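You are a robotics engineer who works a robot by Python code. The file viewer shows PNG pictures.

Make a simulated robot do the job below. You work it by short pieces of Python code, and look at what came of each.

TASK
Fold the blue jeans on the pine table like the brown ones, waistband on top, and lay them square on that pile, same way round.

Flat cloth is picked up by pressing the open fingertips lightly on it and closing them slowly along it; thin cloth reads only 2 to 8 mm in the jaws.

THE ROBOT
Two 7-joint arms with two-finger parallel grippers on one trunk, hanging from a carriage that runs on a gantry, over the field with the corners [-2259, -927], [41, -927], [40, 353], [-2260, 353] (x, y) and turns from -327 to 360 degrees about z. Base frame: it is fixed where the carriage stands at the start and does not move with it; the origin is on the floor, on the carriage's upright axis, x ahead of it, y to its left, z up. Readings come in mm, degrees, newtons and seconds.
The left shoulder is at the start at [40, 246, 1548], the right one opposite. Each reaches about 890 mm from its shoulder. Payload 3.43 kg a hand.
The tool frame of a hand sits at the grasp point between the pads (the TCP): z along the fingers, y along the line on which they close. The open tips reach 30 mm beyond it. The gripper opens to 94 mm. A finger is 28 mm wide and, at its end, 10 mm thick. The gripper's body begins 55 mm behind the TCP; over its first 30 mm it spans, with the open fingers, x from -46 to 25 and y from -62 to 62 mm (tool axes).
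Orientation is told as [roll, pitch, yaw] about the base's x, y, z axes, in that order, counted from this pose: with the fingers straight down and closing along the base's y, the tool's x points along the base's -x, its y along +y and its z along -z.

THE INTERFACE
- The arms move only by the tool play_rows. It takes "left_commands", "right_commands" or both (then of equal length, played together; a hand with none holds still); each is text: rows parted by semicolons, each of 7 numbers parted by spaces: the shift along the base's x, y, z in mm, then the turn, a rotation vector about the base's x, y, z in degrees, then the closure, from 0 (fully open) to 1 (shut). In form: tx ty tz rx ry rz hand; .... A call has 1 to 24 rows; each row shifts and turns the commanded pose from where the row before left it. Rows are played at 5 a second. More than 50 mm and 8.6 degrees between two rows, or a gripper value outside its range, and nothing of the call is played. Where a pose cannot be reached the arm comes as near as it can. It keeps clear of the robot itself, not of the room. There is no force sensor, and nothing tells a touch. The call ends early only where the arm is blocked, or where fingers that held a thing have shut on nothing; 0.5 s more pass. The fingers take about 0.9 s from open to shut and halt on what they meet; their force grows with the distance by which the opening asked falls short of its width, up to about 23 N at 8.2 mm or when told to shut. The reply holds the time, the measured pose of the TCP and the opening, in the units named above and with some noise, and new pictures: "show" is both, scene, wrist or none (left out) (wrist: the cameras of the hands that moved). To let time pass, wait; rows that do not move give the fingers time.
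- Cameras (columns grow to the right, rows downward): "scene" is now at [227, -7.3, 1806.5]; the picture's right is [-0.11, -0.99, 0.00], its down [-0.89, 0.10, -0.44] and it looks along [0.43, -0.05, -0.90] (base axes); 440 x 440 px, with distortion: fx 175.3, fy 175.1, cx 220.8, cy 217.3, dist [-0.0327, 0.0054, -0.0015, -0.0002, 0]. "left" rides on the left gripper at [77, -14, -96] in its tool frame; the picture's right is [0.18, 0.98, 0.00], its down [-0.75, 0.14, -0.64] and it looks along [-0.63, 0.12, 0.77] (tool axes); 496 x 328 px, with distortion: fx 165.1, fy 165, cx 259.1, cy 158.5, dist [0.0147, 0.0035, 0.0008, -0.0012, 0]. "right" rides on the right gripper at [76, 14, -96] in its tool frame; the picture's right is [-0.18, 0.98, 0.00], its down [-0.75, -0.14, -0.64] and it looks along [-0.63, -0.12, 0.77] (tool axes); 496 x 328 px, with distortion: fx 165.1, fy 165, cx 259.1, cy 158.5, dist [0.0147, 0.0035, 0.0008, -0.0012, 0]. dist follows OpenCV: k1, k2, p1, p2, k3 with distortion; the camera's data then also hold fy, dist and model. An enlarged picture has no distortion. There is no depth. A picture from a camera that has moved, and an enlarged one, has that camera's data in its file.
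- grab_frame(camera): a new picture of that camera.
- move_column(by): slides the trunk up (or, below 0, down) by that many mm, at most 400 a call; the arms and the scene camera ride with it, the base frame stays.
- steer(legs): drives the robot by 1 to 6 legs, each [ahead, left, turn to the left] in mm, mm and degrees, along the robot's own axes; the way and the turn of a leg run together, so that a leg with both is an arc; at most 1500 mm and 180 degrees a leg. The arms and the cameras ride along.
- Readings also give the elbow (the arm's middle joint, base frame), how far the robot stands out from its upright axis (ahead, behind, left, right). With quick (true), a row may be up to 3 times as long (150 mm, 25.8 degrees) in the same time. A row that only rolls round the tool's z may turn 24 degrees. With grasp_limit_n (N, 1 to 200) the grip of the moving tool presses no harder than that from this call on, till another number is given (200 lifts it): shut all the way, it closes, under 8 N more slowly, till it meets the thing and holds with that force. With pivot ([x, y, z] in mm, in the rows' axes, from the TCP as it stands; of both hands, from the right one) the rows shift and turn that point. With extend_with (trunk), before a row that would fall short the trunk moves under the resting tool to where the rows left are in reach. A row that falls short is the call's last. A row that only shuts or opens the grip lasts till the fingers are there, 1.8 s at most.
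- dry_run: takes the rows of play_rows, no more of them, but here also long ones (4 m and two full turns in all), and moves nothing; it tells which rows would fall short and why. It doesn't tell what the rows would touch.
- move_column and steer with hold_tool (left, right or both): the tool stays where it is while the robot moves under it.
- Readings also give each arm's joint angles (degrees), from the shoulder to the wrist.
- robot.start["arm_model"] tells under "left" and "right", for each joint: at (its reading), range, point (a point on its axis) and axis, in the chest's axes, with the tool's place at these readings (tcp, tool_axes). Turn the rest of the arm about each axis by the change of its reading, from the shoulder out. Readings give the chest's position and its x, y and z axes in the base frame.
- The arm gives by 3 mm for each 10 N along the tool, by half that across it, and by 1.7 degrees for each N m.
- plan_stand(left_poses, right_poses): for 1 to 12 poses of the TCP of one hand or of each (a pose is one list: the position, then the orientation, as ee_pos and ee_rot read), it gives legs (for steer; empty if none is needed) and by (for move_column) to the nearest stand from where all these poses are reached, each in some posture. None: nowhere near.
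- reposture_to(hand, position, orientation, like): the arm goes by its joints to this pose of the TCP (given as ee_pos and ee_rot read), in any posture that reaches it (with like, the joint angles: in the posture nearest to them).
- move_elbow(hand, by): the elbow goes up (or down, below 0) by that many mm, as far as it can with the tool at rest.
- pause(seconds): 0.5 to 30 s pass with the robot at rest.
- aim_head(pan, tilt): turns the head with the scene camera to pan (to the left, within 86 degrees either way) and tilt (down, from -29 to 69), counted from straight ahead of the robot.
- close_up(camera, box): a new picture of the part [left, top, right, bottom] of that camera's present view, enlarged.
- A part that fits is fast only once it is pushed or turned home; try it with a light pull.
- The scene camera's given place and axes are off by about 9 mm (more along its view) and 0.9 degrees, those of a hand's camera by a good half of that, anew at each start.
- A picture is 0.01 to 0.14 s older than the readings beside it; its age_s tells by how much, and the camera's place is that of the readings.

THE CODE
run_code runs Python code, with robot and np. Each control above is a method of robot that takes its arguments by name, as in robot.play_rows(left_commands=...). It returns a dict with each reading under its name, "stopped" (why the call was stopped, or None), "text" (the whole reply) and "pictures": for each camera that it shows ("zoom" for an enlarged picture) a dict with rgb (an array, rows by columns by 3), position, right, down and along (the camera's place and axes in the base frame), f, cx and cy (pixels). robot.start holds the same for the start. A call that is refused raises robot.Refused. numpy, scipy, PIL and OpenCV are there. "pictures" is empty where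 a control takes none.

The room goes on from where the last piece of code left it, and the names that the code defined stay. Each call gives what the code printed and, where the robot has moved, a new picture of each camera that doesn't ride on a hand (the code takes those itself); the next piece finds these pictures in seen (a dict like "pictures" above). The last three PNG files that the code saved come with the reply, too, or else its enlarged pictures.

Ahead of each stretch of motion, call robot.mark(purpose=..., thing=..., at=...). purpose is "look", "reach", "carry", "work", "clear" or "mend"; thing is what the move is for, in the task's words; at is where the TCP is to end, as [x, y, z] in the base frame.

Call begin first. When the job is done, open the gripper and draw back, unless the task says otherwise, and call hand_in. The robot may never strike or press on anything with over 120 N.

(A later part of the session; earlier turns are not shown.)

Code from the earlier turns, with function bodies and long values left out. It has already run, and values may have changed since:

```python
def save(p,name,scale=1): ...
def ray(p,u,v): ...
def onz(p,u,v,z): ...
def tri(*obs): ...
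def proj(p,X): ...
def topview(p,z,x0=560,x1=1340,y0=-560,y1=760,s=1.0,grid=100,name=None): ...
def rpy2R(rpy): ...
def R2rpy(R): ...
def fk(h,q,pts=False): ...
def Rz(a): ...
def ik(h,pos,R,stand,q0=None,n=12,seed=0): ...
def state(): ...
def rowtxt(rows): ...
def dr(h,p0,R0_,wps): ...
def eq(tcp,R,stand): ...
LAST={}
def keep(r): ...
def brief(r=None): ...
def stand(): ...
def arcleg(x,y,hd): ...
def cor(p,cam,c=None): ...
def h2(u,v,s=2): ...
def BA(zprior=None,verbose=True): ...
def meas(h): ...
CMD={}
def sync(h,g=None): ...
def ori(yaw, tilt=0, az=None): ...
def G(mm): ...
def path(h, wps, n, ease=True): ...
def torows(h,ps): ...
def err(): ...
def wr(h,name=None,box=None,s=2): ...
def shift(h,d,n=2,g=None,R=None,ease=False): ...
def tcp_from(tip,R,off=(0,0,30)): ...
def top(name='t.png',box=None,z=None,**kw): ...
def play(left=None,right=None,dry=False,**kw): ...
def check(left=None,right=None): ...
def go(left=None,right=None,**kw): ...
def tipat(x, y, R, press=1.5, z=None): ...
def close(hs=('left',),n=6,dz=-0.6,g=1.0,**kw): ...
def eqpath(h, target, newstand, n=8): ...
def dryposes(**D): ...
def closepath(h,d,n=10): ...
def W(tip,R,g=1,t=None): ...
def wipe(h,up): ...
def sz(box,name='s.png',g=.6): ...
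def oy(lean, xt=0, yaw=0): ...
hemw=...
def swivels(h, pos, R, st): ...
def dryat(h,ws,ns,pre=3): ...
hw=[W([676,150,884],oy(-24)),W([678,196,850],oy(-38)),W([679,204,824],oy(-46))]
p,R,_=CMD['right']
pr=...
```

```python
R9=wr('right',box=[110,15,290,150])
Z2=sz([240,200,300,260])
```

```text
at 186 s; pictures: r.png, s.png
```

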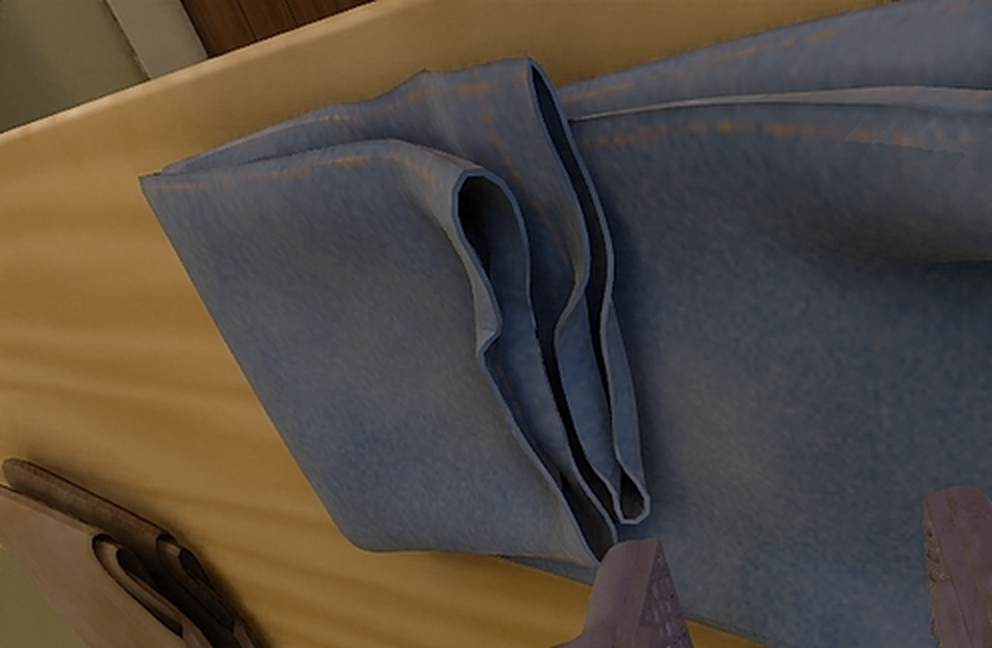

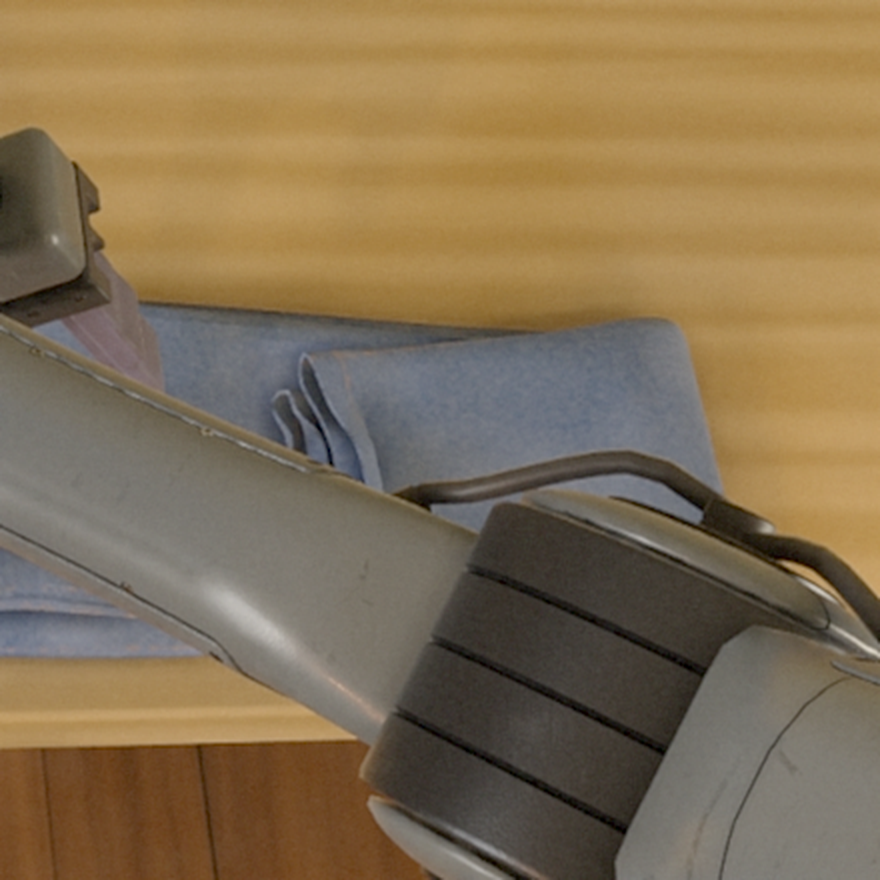

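```python
print('lower hem far',tri((R9,*h2(637,520)),(Z2,*h2(277,395))))
print('upper hem far',tri((R9,*h2(605,562)),(Z2,*h2(305,355))))
print('fold far',tri((R9,*h2(360,548)),(Z2,*h2(672,322))))
for z in (820,835,850): print(z,onz(R9,*h2(480,348),z).round(),onz(R9,*h2(458,180),z).round(),onz(R9,*h2(530,60),z).round(),onz(R9,*h2(140,178),z).round(),onz(Z2,*h2(365,470),z).round())
```

```text
lower hem far (array([723.7, 243.7, 825.2]), [0.6, 0.6])
upper hem far (array([736.5, 231.8, 832.5]), [0.4, 0.4])
fold far (array([755.4,  78.6, 823.6]), [1.0, 1.0])
820 [677. 199. 820.] [637. 216. 820.] [618. 251. 820.] [622.  70. 820.] [691. 213. 820.]
835 [671. 218. 835.] [635. 234. 835.] [619. 266. 835.] [622. 102. 835.] [683. 217. 835.]
850 [666. 238. 850.] [634. 252. 850.] [619. 280. 850.] [622. 133. 850.] [675. 221. 850.]
at 186 s; pictures: none, as the robot has not moved
```

```python
robot.mark(purpose='work',thing='hems of the blue jeans',at=[678,235,842])
pr=path('right',[W([682,235,880],oy(-12),G(14)),W([678,198,858],oy(-4),G(4)),W([678,212,832],oy(0),G(4)),W([678,232,812],oy(0),G(4))],13)
go(right=pr);err()
R9=wr('right',name='r0.png')
robot.mark(purpose='reach',thing='waistband of the blue jeans',at=[745,580,834])
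pr=path('right',[W([680,240,850],oy(0),G(10)),W([705,340,878],oy(2),G(40)),W([725,440,880],oy(4),G(62))],10)
go(right=pr);err();brief()
T=top(x0=560,x1=900,y0=-200,y1=680,s=1.5);R8=wr('right')
```

```text
left meas-cmd [ 0.4 -0.2  0.6] [0. 0. 0.] gap 60.1
right meas-cmd [ 0.2 -0.9  1. ] [-0.2  0.  -0.1] gap 3.5
left meas-cmd [0.5 0.3 0.9] [0. 0. 0.] gap 60.1
right meas-cmd [0.2 0.2 0.5] [-0.   0.  -0.1] gap 62.0
stopped: None | t 190.9
left [-15.7, 958.4, 1177.0] [29.9, -19.2, 5.6] gap 60.1 q [10.6, -10.3, 37.5, 132.8, -9.2, -102.1, -69.2] elb [-43.0, 579.0, 1104.0]
right [725.2, 438.1, 910.4] [4.0, 0.0, -0.1] gap 62.0 q [33.8, 4.5, 26.4, 53.3, 51.4, -80.8, -28.0] elb [404.0, 341.0, 1166.0]
chest [23.1, 348.0, 1430.2] hd 47.8 [21.7, 349.0, 47.8] head [-48.0, 56.0]
at 191 s; pictures: scene, r0.png, t.png, r.png
```

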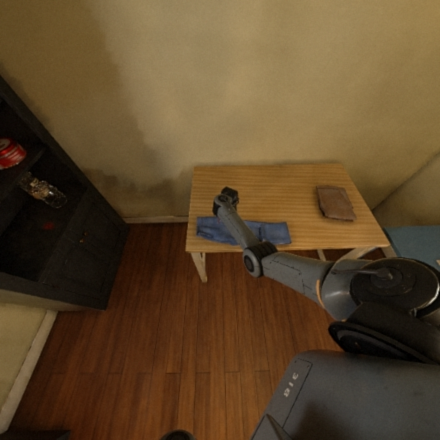

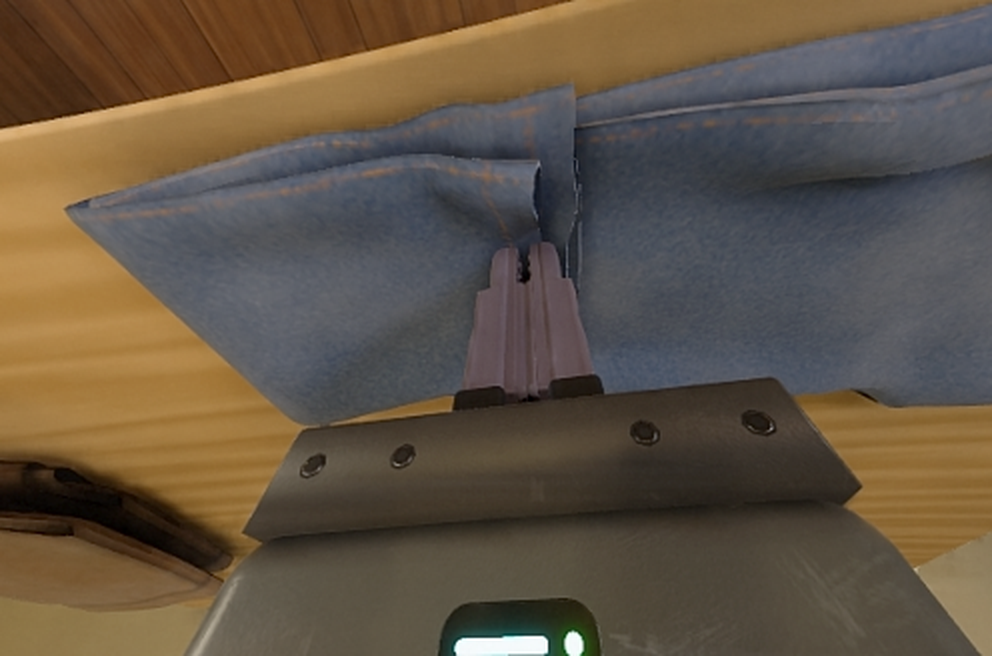

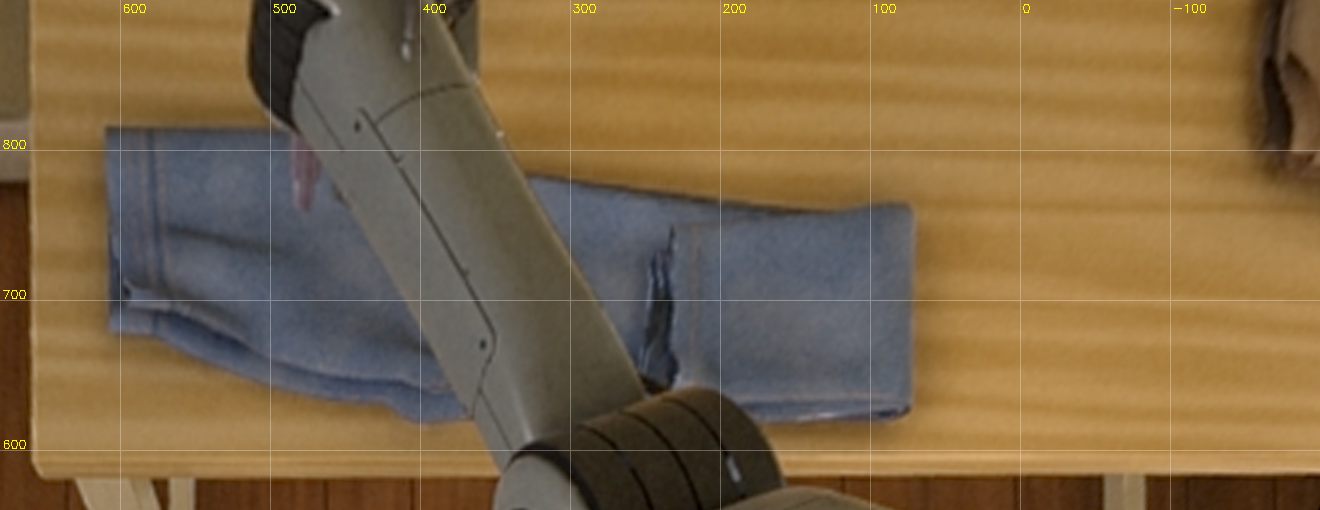

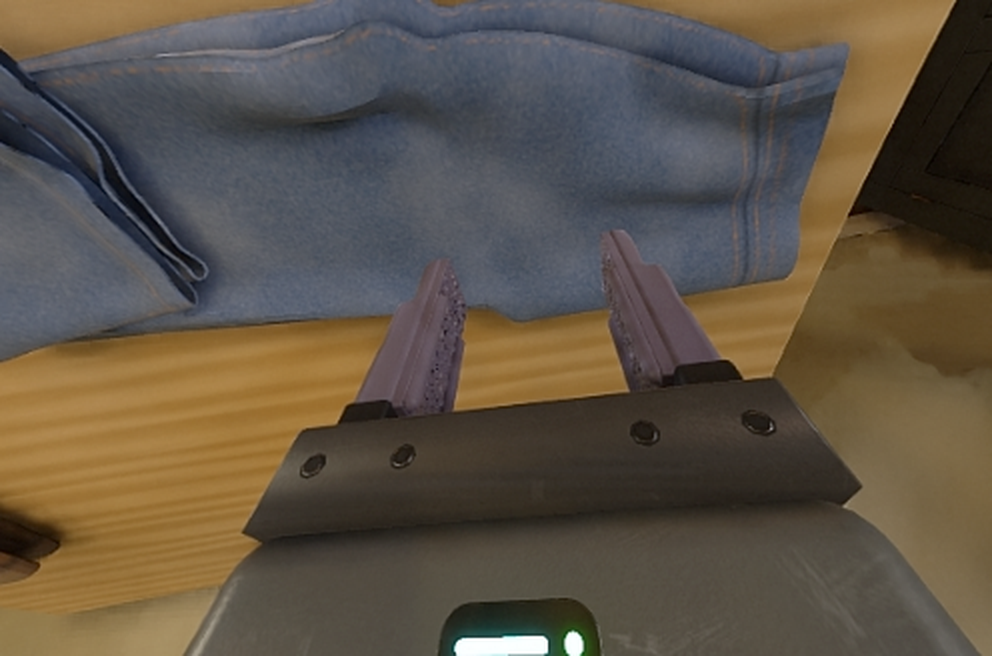

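```python
for uv,z in(((848,45),811),((800,200),808),((790,277),822),((745,97),818)): print(onz(R8,*h2(*uv),z).round())
waistw=[W([744,535,860],oy(-4)),W([743,450,925],oy(0)),W([742,340,950],oy(10)),W([741,220,928],oy(24)),W([740,140,880],oy(34)),W([740,122,842],oy(40))]
wp=[W([745,582,850],oy(-4)),W([745,582,804],oy(-4))]+waistw+[W([740,60,848],oy(40))]
for ns in ((38,350,72,1430),(38,350,72,1380),(38,350,65,1380),(38,350,60,1360),(38,330,75,1360)): print(ns,dryat('right',wp,ns))
```

```text
[684. 610. 811.]
[761. 618. 808.]
[811. 619. 822.]
[694. 562. 818.]
(38, 350, 72, 1430) right hand would fall short: row 10, 11, 12 (row 10: joint 3, 5 at its end (1 is at the shoulder); short by 92.0 mm and 10.0 degrees; the last pose is in reach with the trunk moved by -50.0 mm; with extend_with the robot looks for a place from which the rows are in reach)
(38, 350, 72, 1380) right hand would fall short: row 11, 12 (row 11: joint 7 at its end (1 is at the shoulder); short by 6.0 mm and 1.0 degrees; another posture of the arm reaches the last pose; with extend_with the robot looks for a place from which the rows are in reach)
(38, 350, 65, 1380) right hand would fall short: row 10, 11, 12 (row 10: joint 3, 7 at its end (1 is at the shoulder); short by 28.0 mm and 3.0 degrees; another posture of the arm reaches the last pose; with extend_with the robot looks for a place from which the rows are in reach)
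(38, 350, 60, 1360) right hand would fall short: row 10, 11, 12 (row 10: joint 3, 7 at its end (1 is at the shoulder); short by 10.0 mm and 1.0 degrees; another posture of the arm reaches the last pose; with extend_with the robot looks for a place from which the rows are in reach)
(38, 330, 75, 1360) right hand would fall short: row 12 (row 12: joint 3 at its end (1 is at the shoulder); short by 57.0 mm and 0.0 degrees; another posture of the arm reaches the last pose; with extend_with the robot looks for a place from which the rows are in reach)
at 191 s; pictures: scene
```

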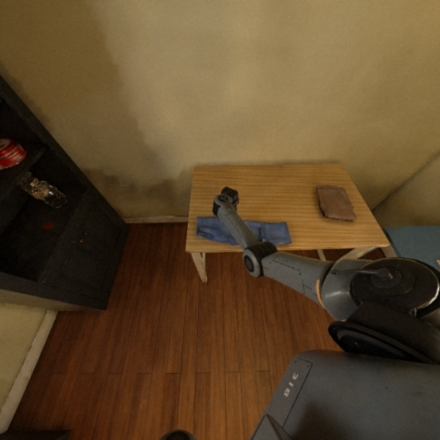

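```python
def wpath(le,xt=0):
    return [W([745,582,850],oy(-4)),W([745,582,804],oy(-4)),W([744,535,860],oy(-4)),W([743,450,925],oy(0,xt*.5)),W([742,340,945],oy(le*.25,xt)),W([741,220,925],oy(le*.6,xt)),W([740,140,880],oy(le*.85,xt*.5)),W([740,122,842],oy(le)),W([740,60,848],oy(le))]
for ns in ((38,350,65,1385),(38,350,58,1360),(38,300,68,1350),(38,350,70,1400)):
  for le in (20,30): print(ns,le,dryat('right',wpath(le),ns)[:130])
```

```text
(38, 350, 65, 1385) 20 every row is in reach
(38, 350, 65, 1385) 30 right hand would fall short: row 10, 11, 12 (row 10: joint 3, 5 at its end (1 is at the shoulder); short by 10.0 mm and 1.0 degree
(38, 350, 58, 1360) 20 every row is in reach
(38, 350, 58, 1360) 30 right hand would fall short: row 11, 12 (row 11: joint 3, 5 at its end (1 is at the shoulder); short by 18.0 mm and 2.0 degrees; a
(38, 300, 68, 1350) 20 right hand would fall short: row 12 (row 12: joint 3, 7 at its end (1 is at the shoulder); short by 11.0 mm and 0.0 degrees; anoth
(38, 300, 68, 1350) 30 right hand would fall short: row 11, 12 (row 11: joint 3, 7 at its end (1 is at the shoulder); short by 15.0 mm and 1.0 degrees; a
(38, 350, 70, 1400) 20 right hand would fall short: row 11, 12 (row 11: joint 3, 5 at its end (1 is at the shoulder); short by 30.0 mm and 3.0 degrees; a
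(38, 350, 70, 1400) 30 right hand would fall short: row 10, 11, 12 (row 10: joint 3, 7 at its end (1 is at the shoulder); short by 30.0 mm and 2.0 degree
at 191 s; pictures: scene
```

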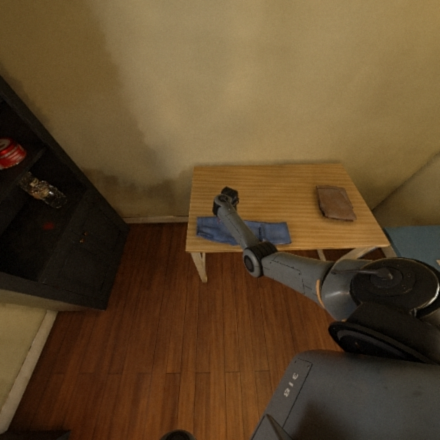

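```python
brief(robot.move_column(by=-55,hold_tool='right'))
r=robot.steer(legs=[arcleg(39,350,62)],hold_tool='right');brief(r);sync('left');sync('right')
Rh=oy(-4)
pr=path('right',[W([742,560,868],Rh,G(64)),W([745,587,842],Rh,G(64))],9)
dryposes(right=pr+[W([745,587,804],Rh)])
go(right=pr);err()
R8=wr('right',box=[140,40,380,200])
```

```text
stopped: None | t 192.4
left [-16.0, 958.2, 1122.1] [29.9, -19.2, 5.6] gap 60.1 q [10.6, -10.3, 37.5, 132.8, -9.1, -102.1, -69.3] elb [-43.0, 579.0, 1049.0]
right [724.7, 437.8, 910.7] [4.0, 0.0, -0.1] gap 62.0 q [31.6, 9.3, 14.1, 61.4, 61.4, -94.3, -30.4] elb [413.0, 318.0, 1108.0]
chest [23.0, 347.9, 1375.4] hd 47.8 [21.7, 349.0, 47.8] head [-48.0, 56.0]
stopped: None | t 194.1
left [-70.5, 951.9, 1121.9] [29.9, -19.2, 11.3] gap 60.1 q [10.6, -10.4, 37.5, 132.8, -9.1, -102.1, -69.3] elb [-60.0, 571.0, 1049.0]
right [724.4, 437.6, 910.4] [3.8, -0.1, -0.2] gap 62.0 q [24.3, 13.8, 16.2, 69.0, 64.5, -99.4, -30.8] elb [419.0, 311.0, 1090.0]
chest [28.9, 348.5, 1375.5] hd 53.5 [25.8, 350.7, 53.5] head [-48.0, 56.0]
right hand would fall short: row 10 (row 10: the arm is stretched; short by 11.0 mm and 0.0 degrees; the last pose is in reach with the trunk moved by -150.0 mm; with extend_with the robot looks for a place from which the rows are in reach)
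left meas-cmd [-0.1  0.  -0.1] [0. 0. 0.] gap 60.1
right meas-cmd [0.  0.3 0.1] [-0.2 -0.2  0.1] gap 65.1
at 196 s; pictures: scene, r.png
```

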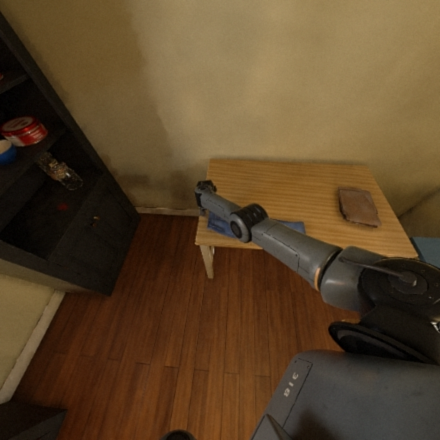

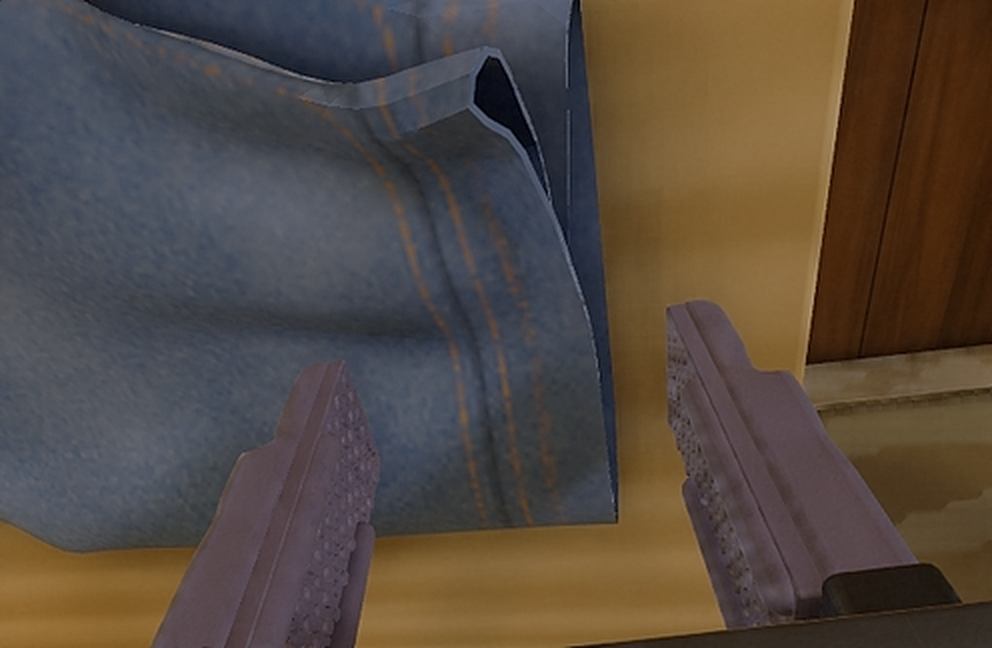

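```python
for uv,z in(((605,330),804),((617,500),804),((590,100),804)): print(onz(R8,*h2(*uv),z).round())
brief(robot.move_column(by=-28));sync('left');sync('right')
pr=path('right',[W([745,585,803.3],Rh,G(64))],3,ease=False)
go(right=pr);err()
R8=wr('right',name='r0.png',box=[170,70,350,190])
```

```text
[759. 610. 804.]
[820. 610. 804.]
[705. 611. 804.]
stopped: None | t 197.3
left [-70.7, 952.2, 1094.2] [29.9, -19.2, 11.3] gap 60.1 q [10.7, -10.3, 37.5, 132.7, -9.0, -102.1, -69.3] elb [-60.0, 572.0, 1021.0]
right [745.0, 589.4, 843.8] [-4.0, -0.2, 0.1] gap 65.1 q [55.0, 9.6, 15.0, 15.6, 31.9, -70.4, 7.0] elb [475.0, 429.0, 1181.0]
chest [29.0, 348.5, 1347.4] hd 53.5 [25.8, 350.7, 53.5] head [-48.0, 56.0]
left meas-cmd [ 0.   0.1 -0.1] [0. 0. 0.] gap 60.1
right meas-cmd [0.2 0.  0.7] [-0.2  0.3  0. ] gap 65.1
at 198 s; pictures: scene, r0.png
```

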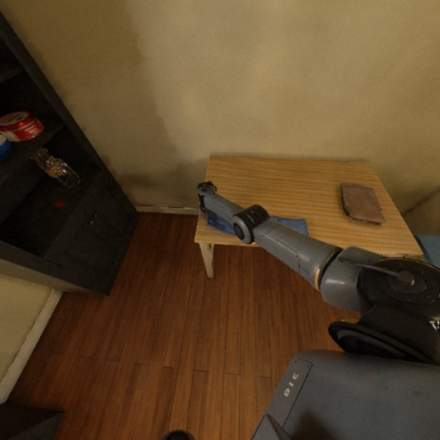

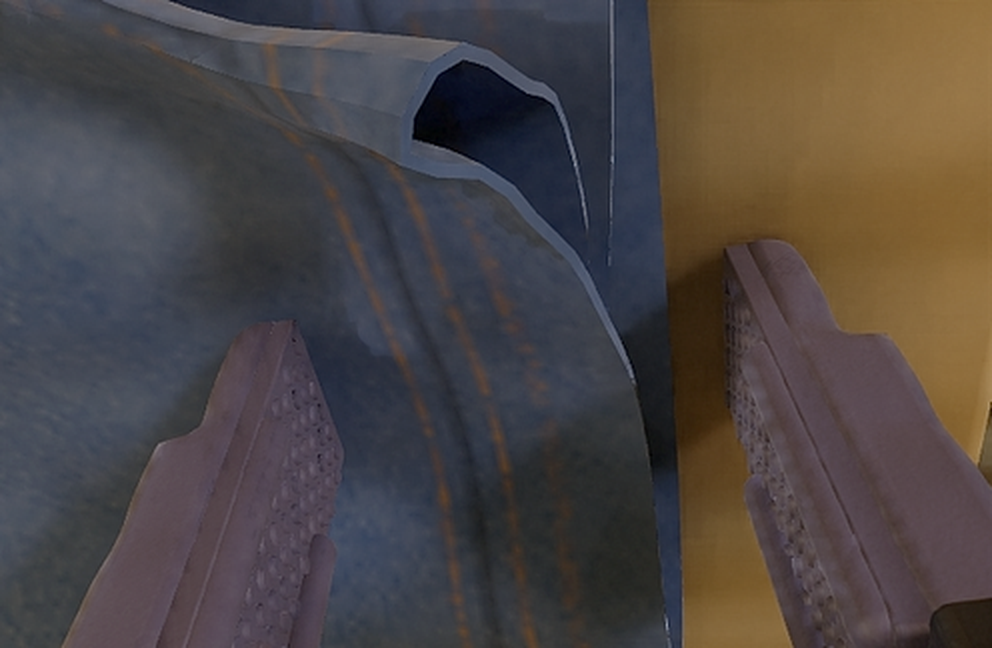

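```python
p,R,g=CMD['right']
pr=[(p+[0,-2.4*(i+1),-1.0],R,g+(1-g)*(i+1)/10) for i in range(10)];pr+=[pr[-1]]
play(right=pr);err()
R8=wr('right',name='r0.png',box=[170,70,350,190])
if LAST['right_finger_gap']>4:
    robot.mark(purpose='work',thing='waistband of the blue jeans',at=[740,100,865])
    go(right=path('right',[W([744,540,858],oy(-4)),W([743,455,922],oy(2))],9));err()
    R8=wr('right');T=top(x0=560,x1=900,y0=-200,y1=680,s=1.5)
```

```text
left meas-cmd [ 0.6  0.6 -0.2] [0. 0. 0.] gap 60.1
right meas-cmd [1.3 3.2 3.9] [ 0.4  0.1 -0.2] gap 15.6
left meas-cmd [ 0.   0.  -0.2] [0. 0. 0.] gap 60.1
right meas-cmd [-0.3 -0.5  0.6] [-0.3  0.2 -0.1] gap 15.2
at 204 s; pictures: scene, r0.png, r.png, t.png
```

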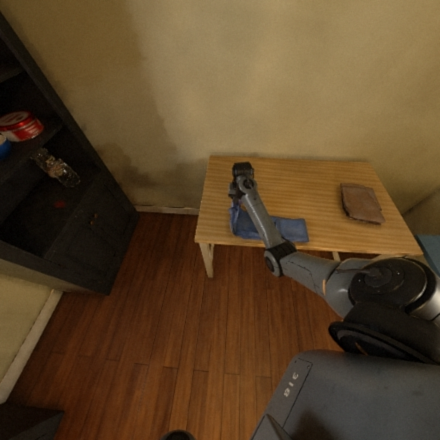

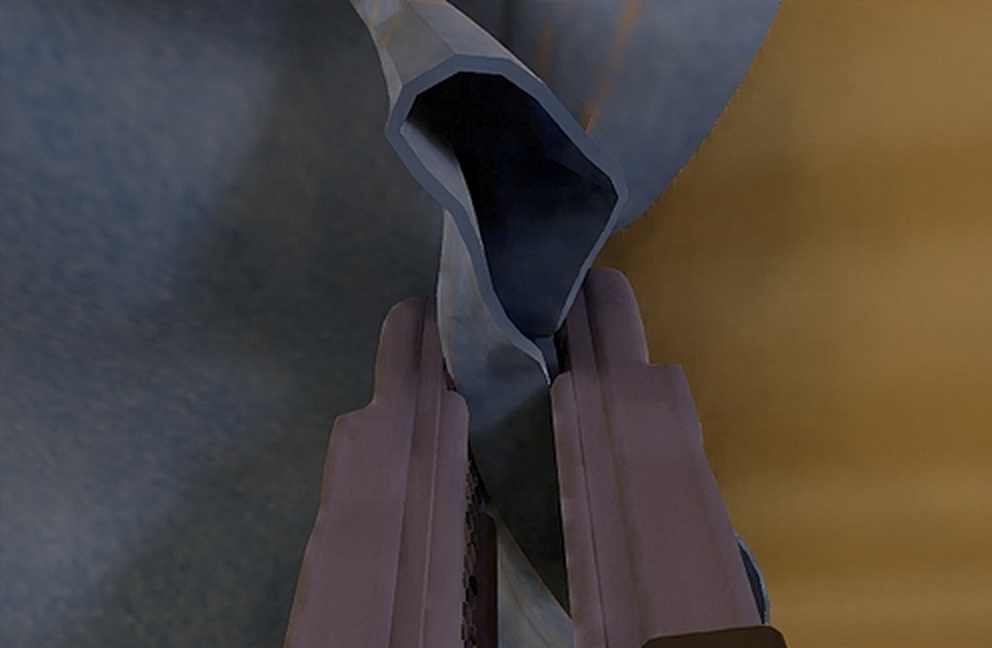

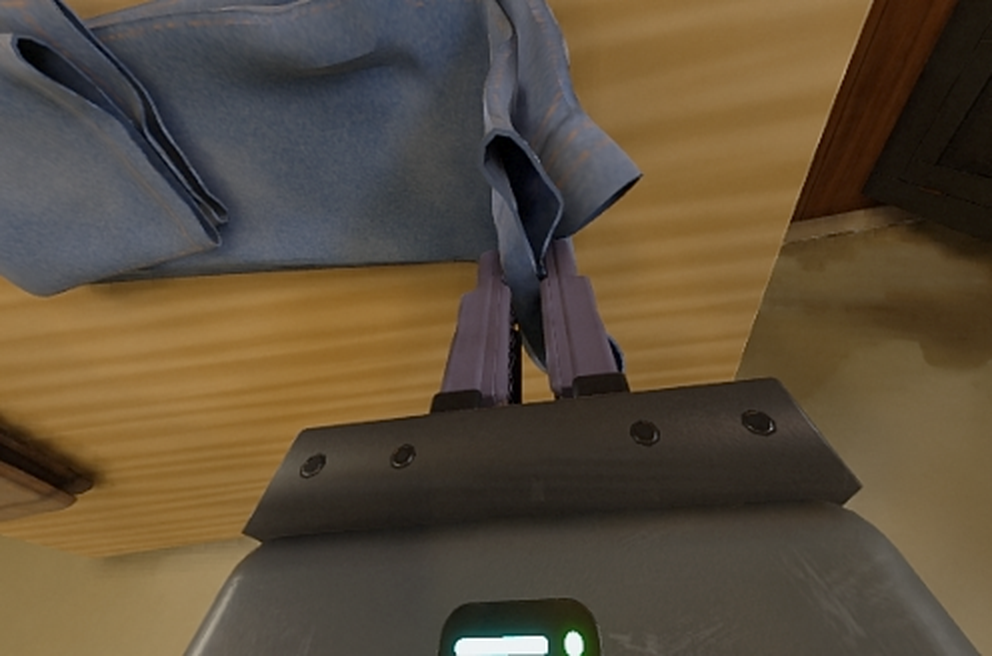

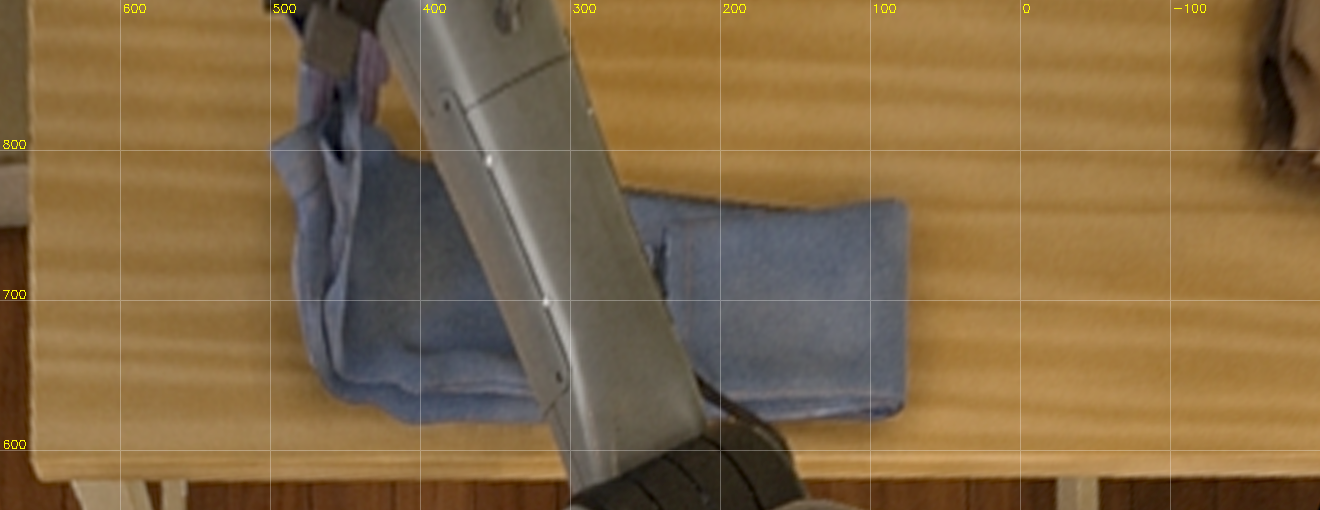

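```python
s=stand()
r=robot.steer(legs=[arcleg(s[0]+2,s[1]-215,s[2])]);brief(r);sync('left');sync('right')
w2=[W([742,185,905],oy(18)),W([742,140,872],oy(34)),W([742,132,843],oy(44))]
dryposes(right=w2+[W([742,60,848],oy(44))])
R8=wr('right');T=top(x0=560,x1=900,y0=-200,y1=680,s=1.5)
```

```text
stopped: None | t 205.8
left [-66.1, 735.6, 1093.7] [29.9, -19.2, 11.3] gap 60.1 q [10.6, -10.3, 37.5, 132.7, -9.0, -102.1, -69.3] elb [-55.0, 355.0, 1021.0]
right [747.3, 237.0, 952.3] [1.8, 0.2, -0.2] gap 15.2 q [24.1, 14.0, 24.0, 80.1, 12.2, -107.5, 14.5] elb [426.0, 90.0, 1062.0]
chest [33.5, 132.0, 1347.5] hd 53.5 [31.6, 132.0, 53.6] head [-48.0, 56.0]
right hand would fall short: row 2, 3, 4 (row 2: the arm would meet the robot's body; short by 43.0 mm and 11.0 degrees; another posture of the arm reaches the last pose; with extend_with the robot looks for a place from which the rows are in reach)
at 206 s; pictures: scene, r.png, t.png
```

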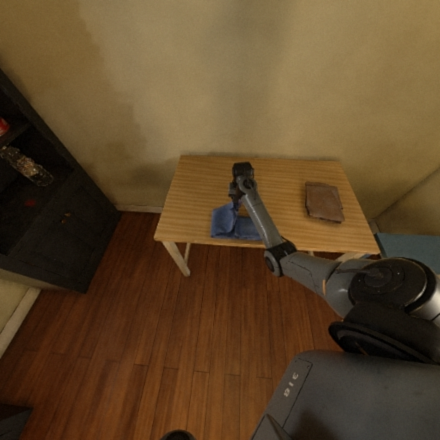

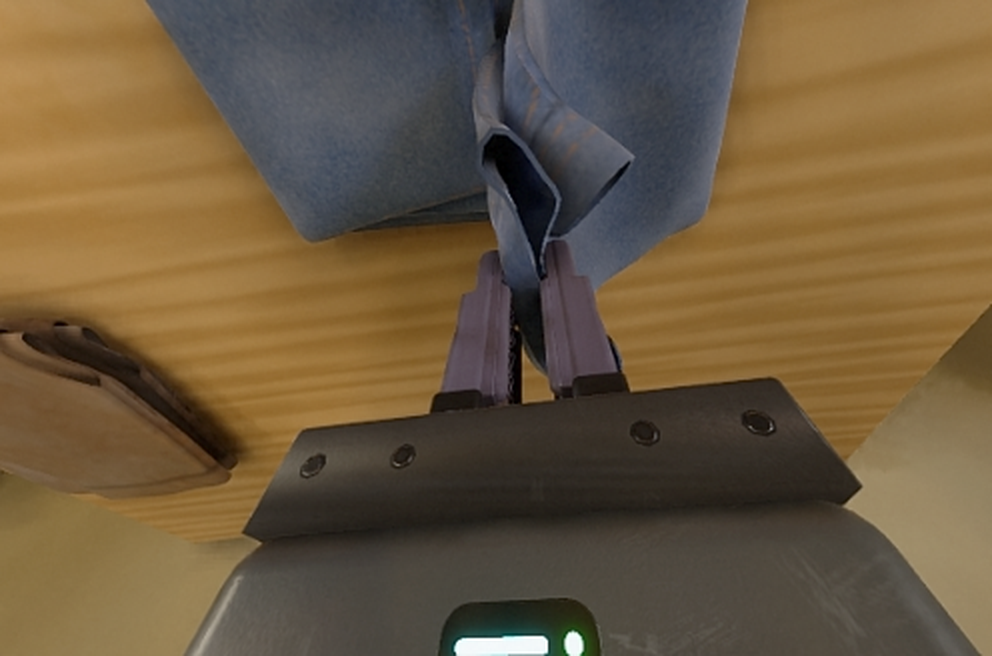

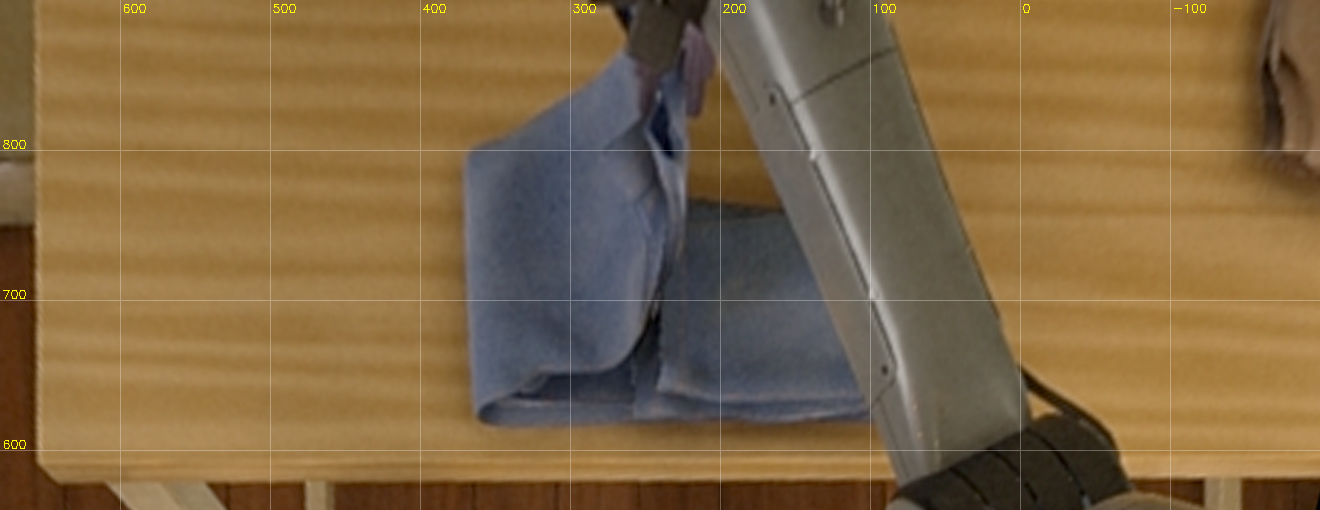

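```python
def w2p(le,xt=0): return [W([743,185,905],oy(le*.4,xt*.6)),W([742,140,872],oy(le*.8,xt)),W([742,132,843],oy(le,xt)),W([742,60,848],oy(le,xt))]
s=stand()
for le,xt in((20,0),(30,0),(35,8),(44,10)): print('here',le,xt,robot.dry_run(right_commands=rowtxt(torows('right',w2p(le,xt))))['text'][:120])
for ns in ((s[0],s[1],s[2],1420),(s[0],s[1],s[2],1460),(s[0],s[1]-100,s[2],1347),(s[0],s[1]-100,s[2],1400),(s[0],s[1]-170,s[2],1347)):
    print(np.round(ns),dryat('right',w2p(44),ns)[:120])
```

```text
here 20 0 every row is in reach
here 30 0 right hand would fall short: row 4 (row 4: the arm would meet the robot's body; short by 48.0 mm and 0.0 degrees; anothe
here 35 8 every row is in reach
here 44 10 every row is in reach
[  34.  132.   53. 1420.] every row is in reach
[  34.  132.   53. 1460.] every row is in reach
[  34.   32.   53. 1347.] every row is in reach
[  34.   32.   53. 1400.] every row is in reach
[  34.  -38.   53. 1347.] every row is in reach
at 206 s; pictures: scene
```

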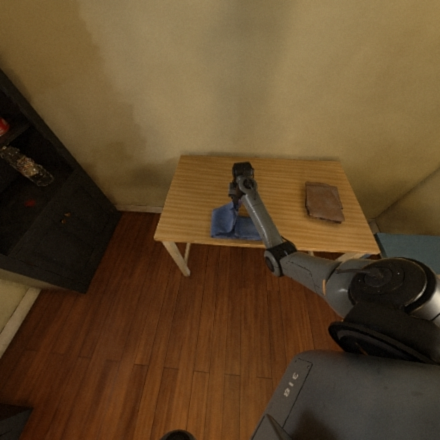

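```python
brief(robot.move_column(by=75,hold_tool='right'));sync('left');sync('right')
w2=[W([745,185,905],oy(18)),W([745,140,872],oy(34)),W([745,132,840],oy(45))]
go(right=path('right',w2,12));err();brief()
R8=wr('right');T=top(x0=560,x1=900,y0=-200,y1=680,s=1.5)
```

```text
stopped: None | t 207.9
left [-66.2, 735.5, 1168.4] [29.9, -19.2, 11.3] gap 60.1 q [10.6, -10.4, 37.5, 132.6, -9.1, -101.9, -69.3] elb [-55.0, 355.0, 1096.0]
right [747.0, 236.9, 951.4] [1.8, 0.2, -0.1] gap 15.2 q [23.3, 11.7, 25.9, 70.6, 13.1, -96.1, 12.3] elb [414.0, 94.0, 1132.0]
chest [33.5, 131.7, 1422.7] hd 53.5 [31.6, 131.5, 53.6] head [-48.0, 56.0]
left meas-cmd [0.1 0.1 0.2] [0. 0. 0.] gap 60.1
right meas-cmd [0.6 0.3 1. ] [-0.2  0.2  0. ] gap 14.8
stopped: None | t 210.6
left [-66.1, 735.6, 1168.6] [29.9, -19.2, 11.3] gap 60.1 q [10.6, -10.4, 37.6, 132.6, -9.1, -102.0, -69.4] elb [-55.0, 355.0, 1096.0]
right [745.6, 111.1, 862.2] [44.8, 0.2, 0.0] gap 14.8 q [34.5, 12.0, 96.4, 54.5, -5.0, -91.6, -29.3] elb [444.0, 103.0, 1153.0]
chest [33.6, 131.7, 1422.6] hd 53.5 [31.6, 131.5, 53.6] head [-48.0, 56.0]
at 211 s; pictures: scene, r.png, t.png
```

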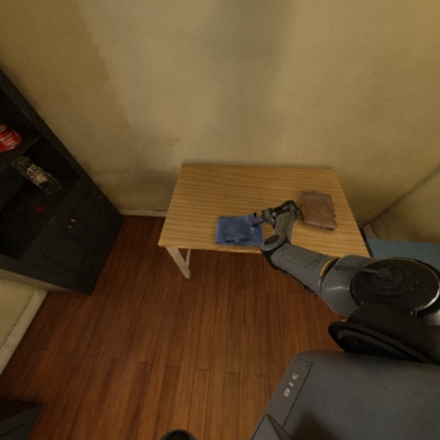

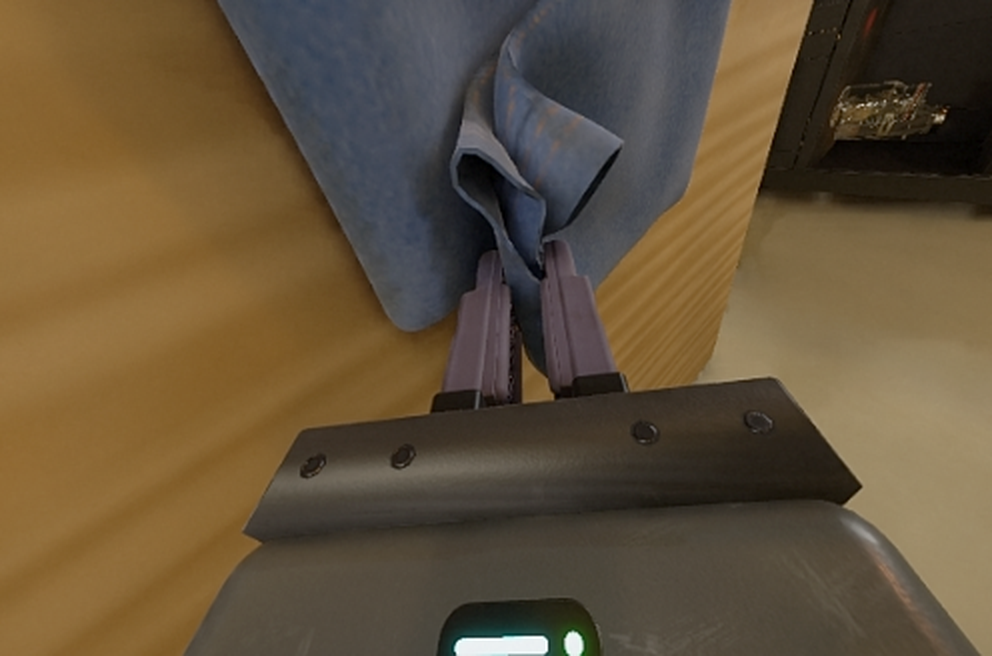

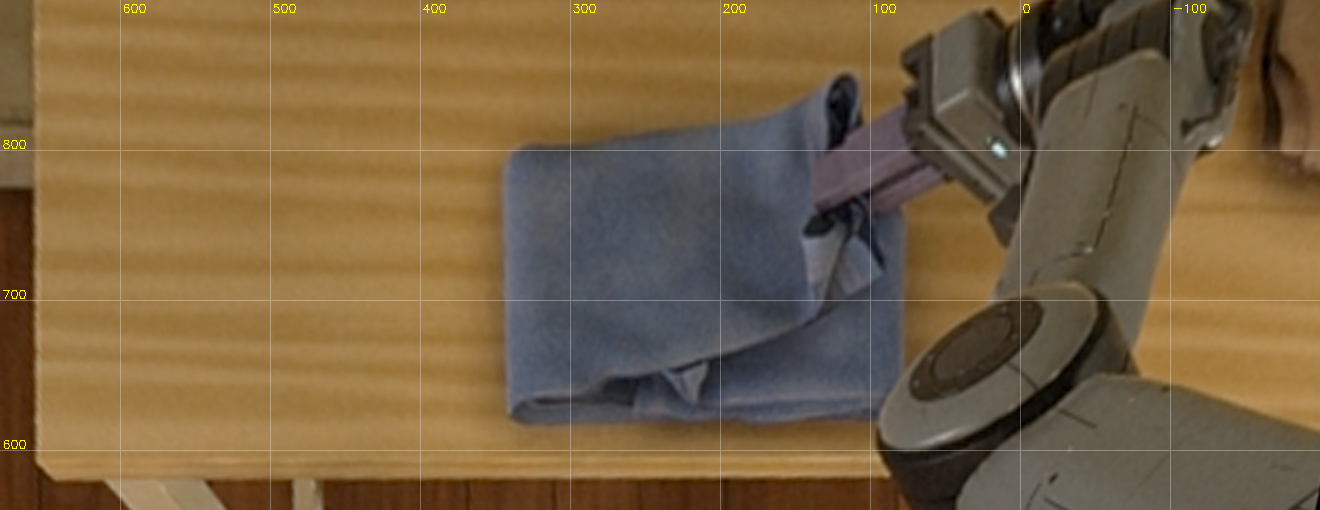

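```python
robot.mark(purpose='clear',thing='waistband of the blue jeans',at=[725,70,915])
pr=path('right',[W([744,132,841],oy(44),G(22),.1),W([742,129,842],oy(38),G(32),.28),W([738,98,837],oy(26),G(30),.48),W([734,62,834],oy(16),G(30),.68),W([730,52,858],oy(10),G(50),.84),W([722,75,885],oy(4),G(80),1)],16,ease=False)
go(right=pr);err()
R8=wr('right');T=top(x0=560,x1=900,y0=-200,y1=680,s=1.5)
```

```text
left meas-cmd [0.1 0.3 0.3] [0. 0. 0.] gap 60.1
right meas-cmd [0.8 0.4 1.3] [ 0.   0.2 -0.3] gap 79.6
at 214 s; pictures: scene, r.png, t.png
```

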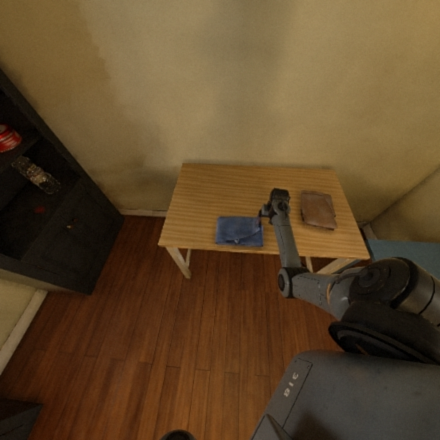

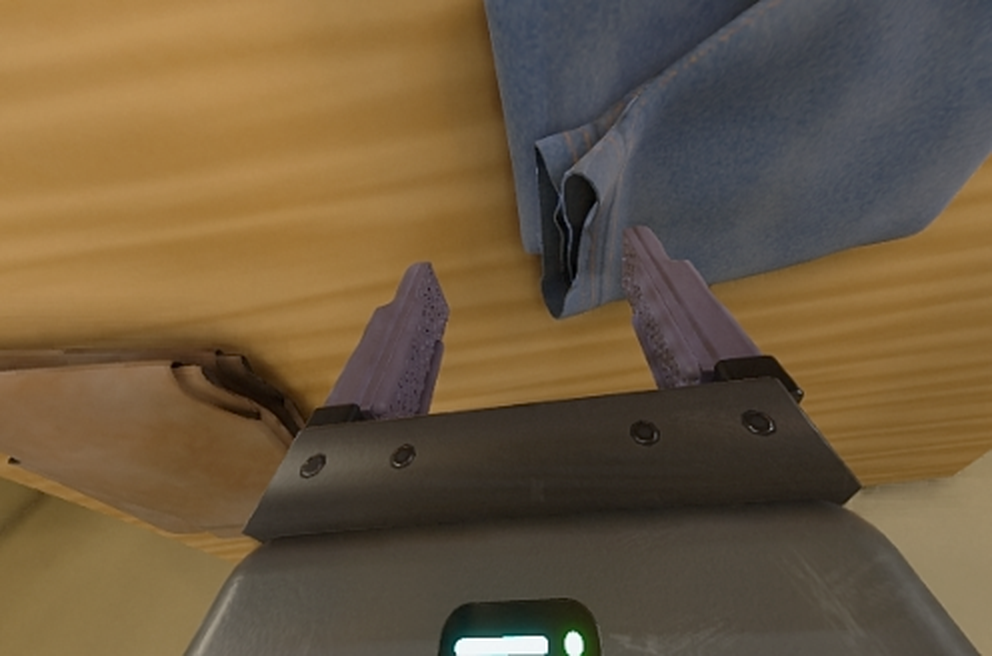

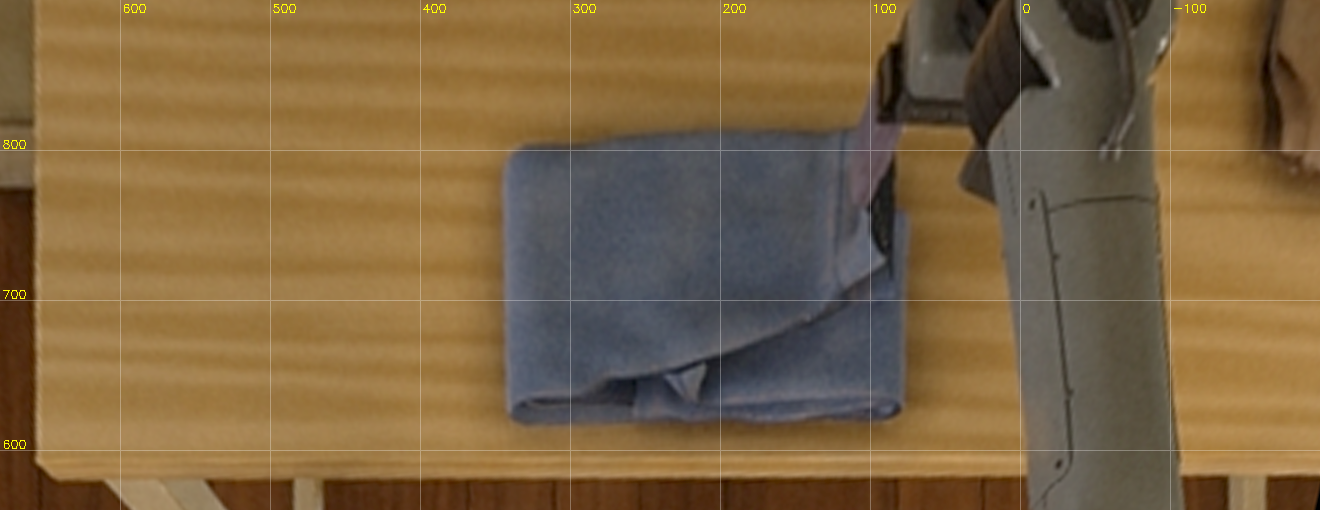

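```python
PV=top(name='tp.png',z=842,x0=700,x1=1080,y0=-440,y1=-100,s=2.4,grid=50)
BV=top(name='tb.png',z=830,x0=580,x1=860,y0=40,y1=380,s=2.6,grid=50)
R9=wr('right',box=[220,30,380,175])
```

```text
at 214 s; pictures: tp.png, tb.png, r.png
```

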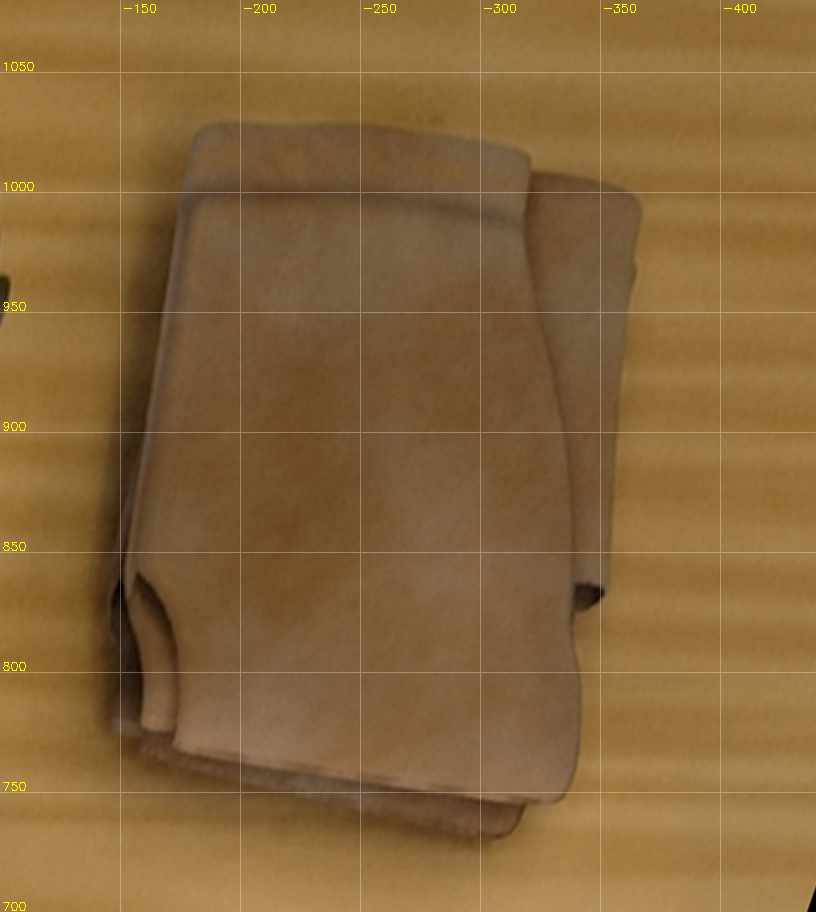

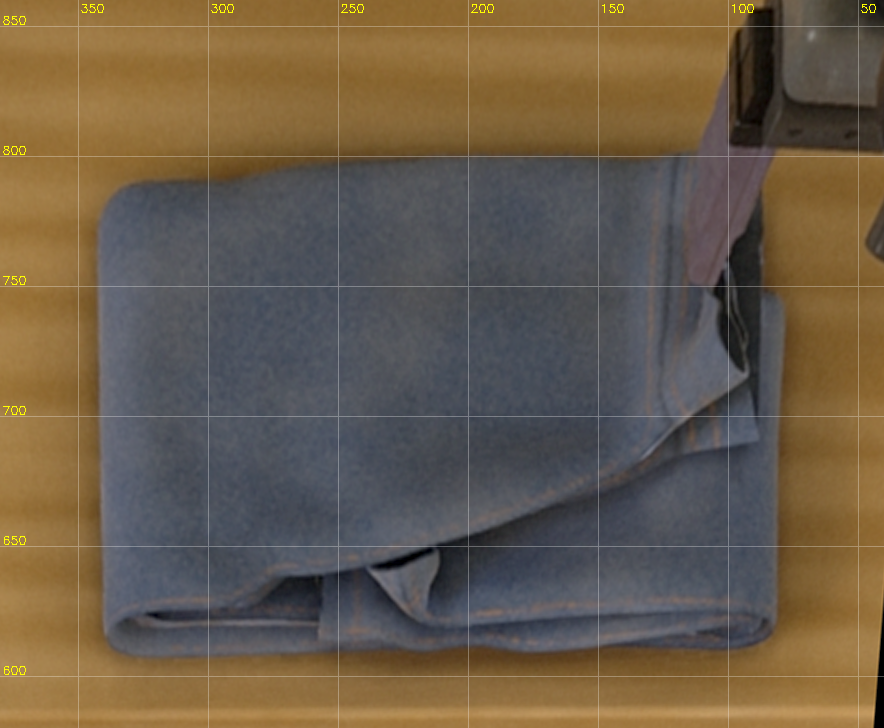

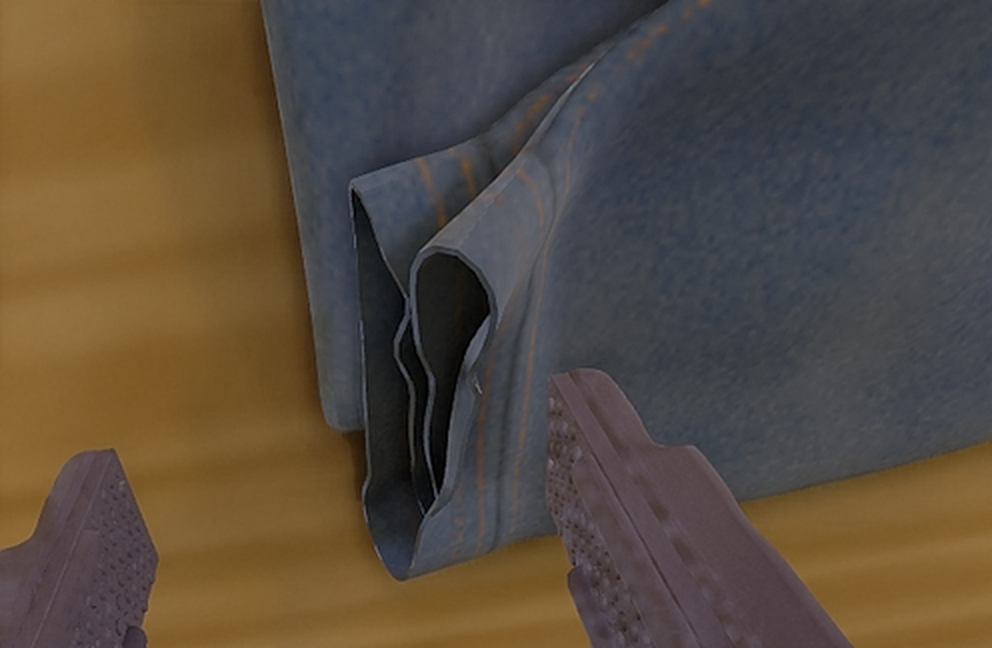

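```python
robot.mark(purpose='reach',thing='folded blue jeans',at=[722,103,839])
Rb=oy(9)
pr=path('right',[W([722,104,868],Rb,G(74),.35),W([722,107,835],Rb,G(72),.68),W([722,107.5,809.8],Rb,G(72),1)],9)
go(right=pr);err()
R9=wr('right',box=[150,50,390,210])
```

```text
left meas-cmd [0.1 0.  0.3] [0. 0. 0.] gap 60.1
right meas-cmd [0.7 0.2 2. ] [ 0.1 -0.2 -0.2] gap 73.7
at 216 s; pictures: scene, r.png
```

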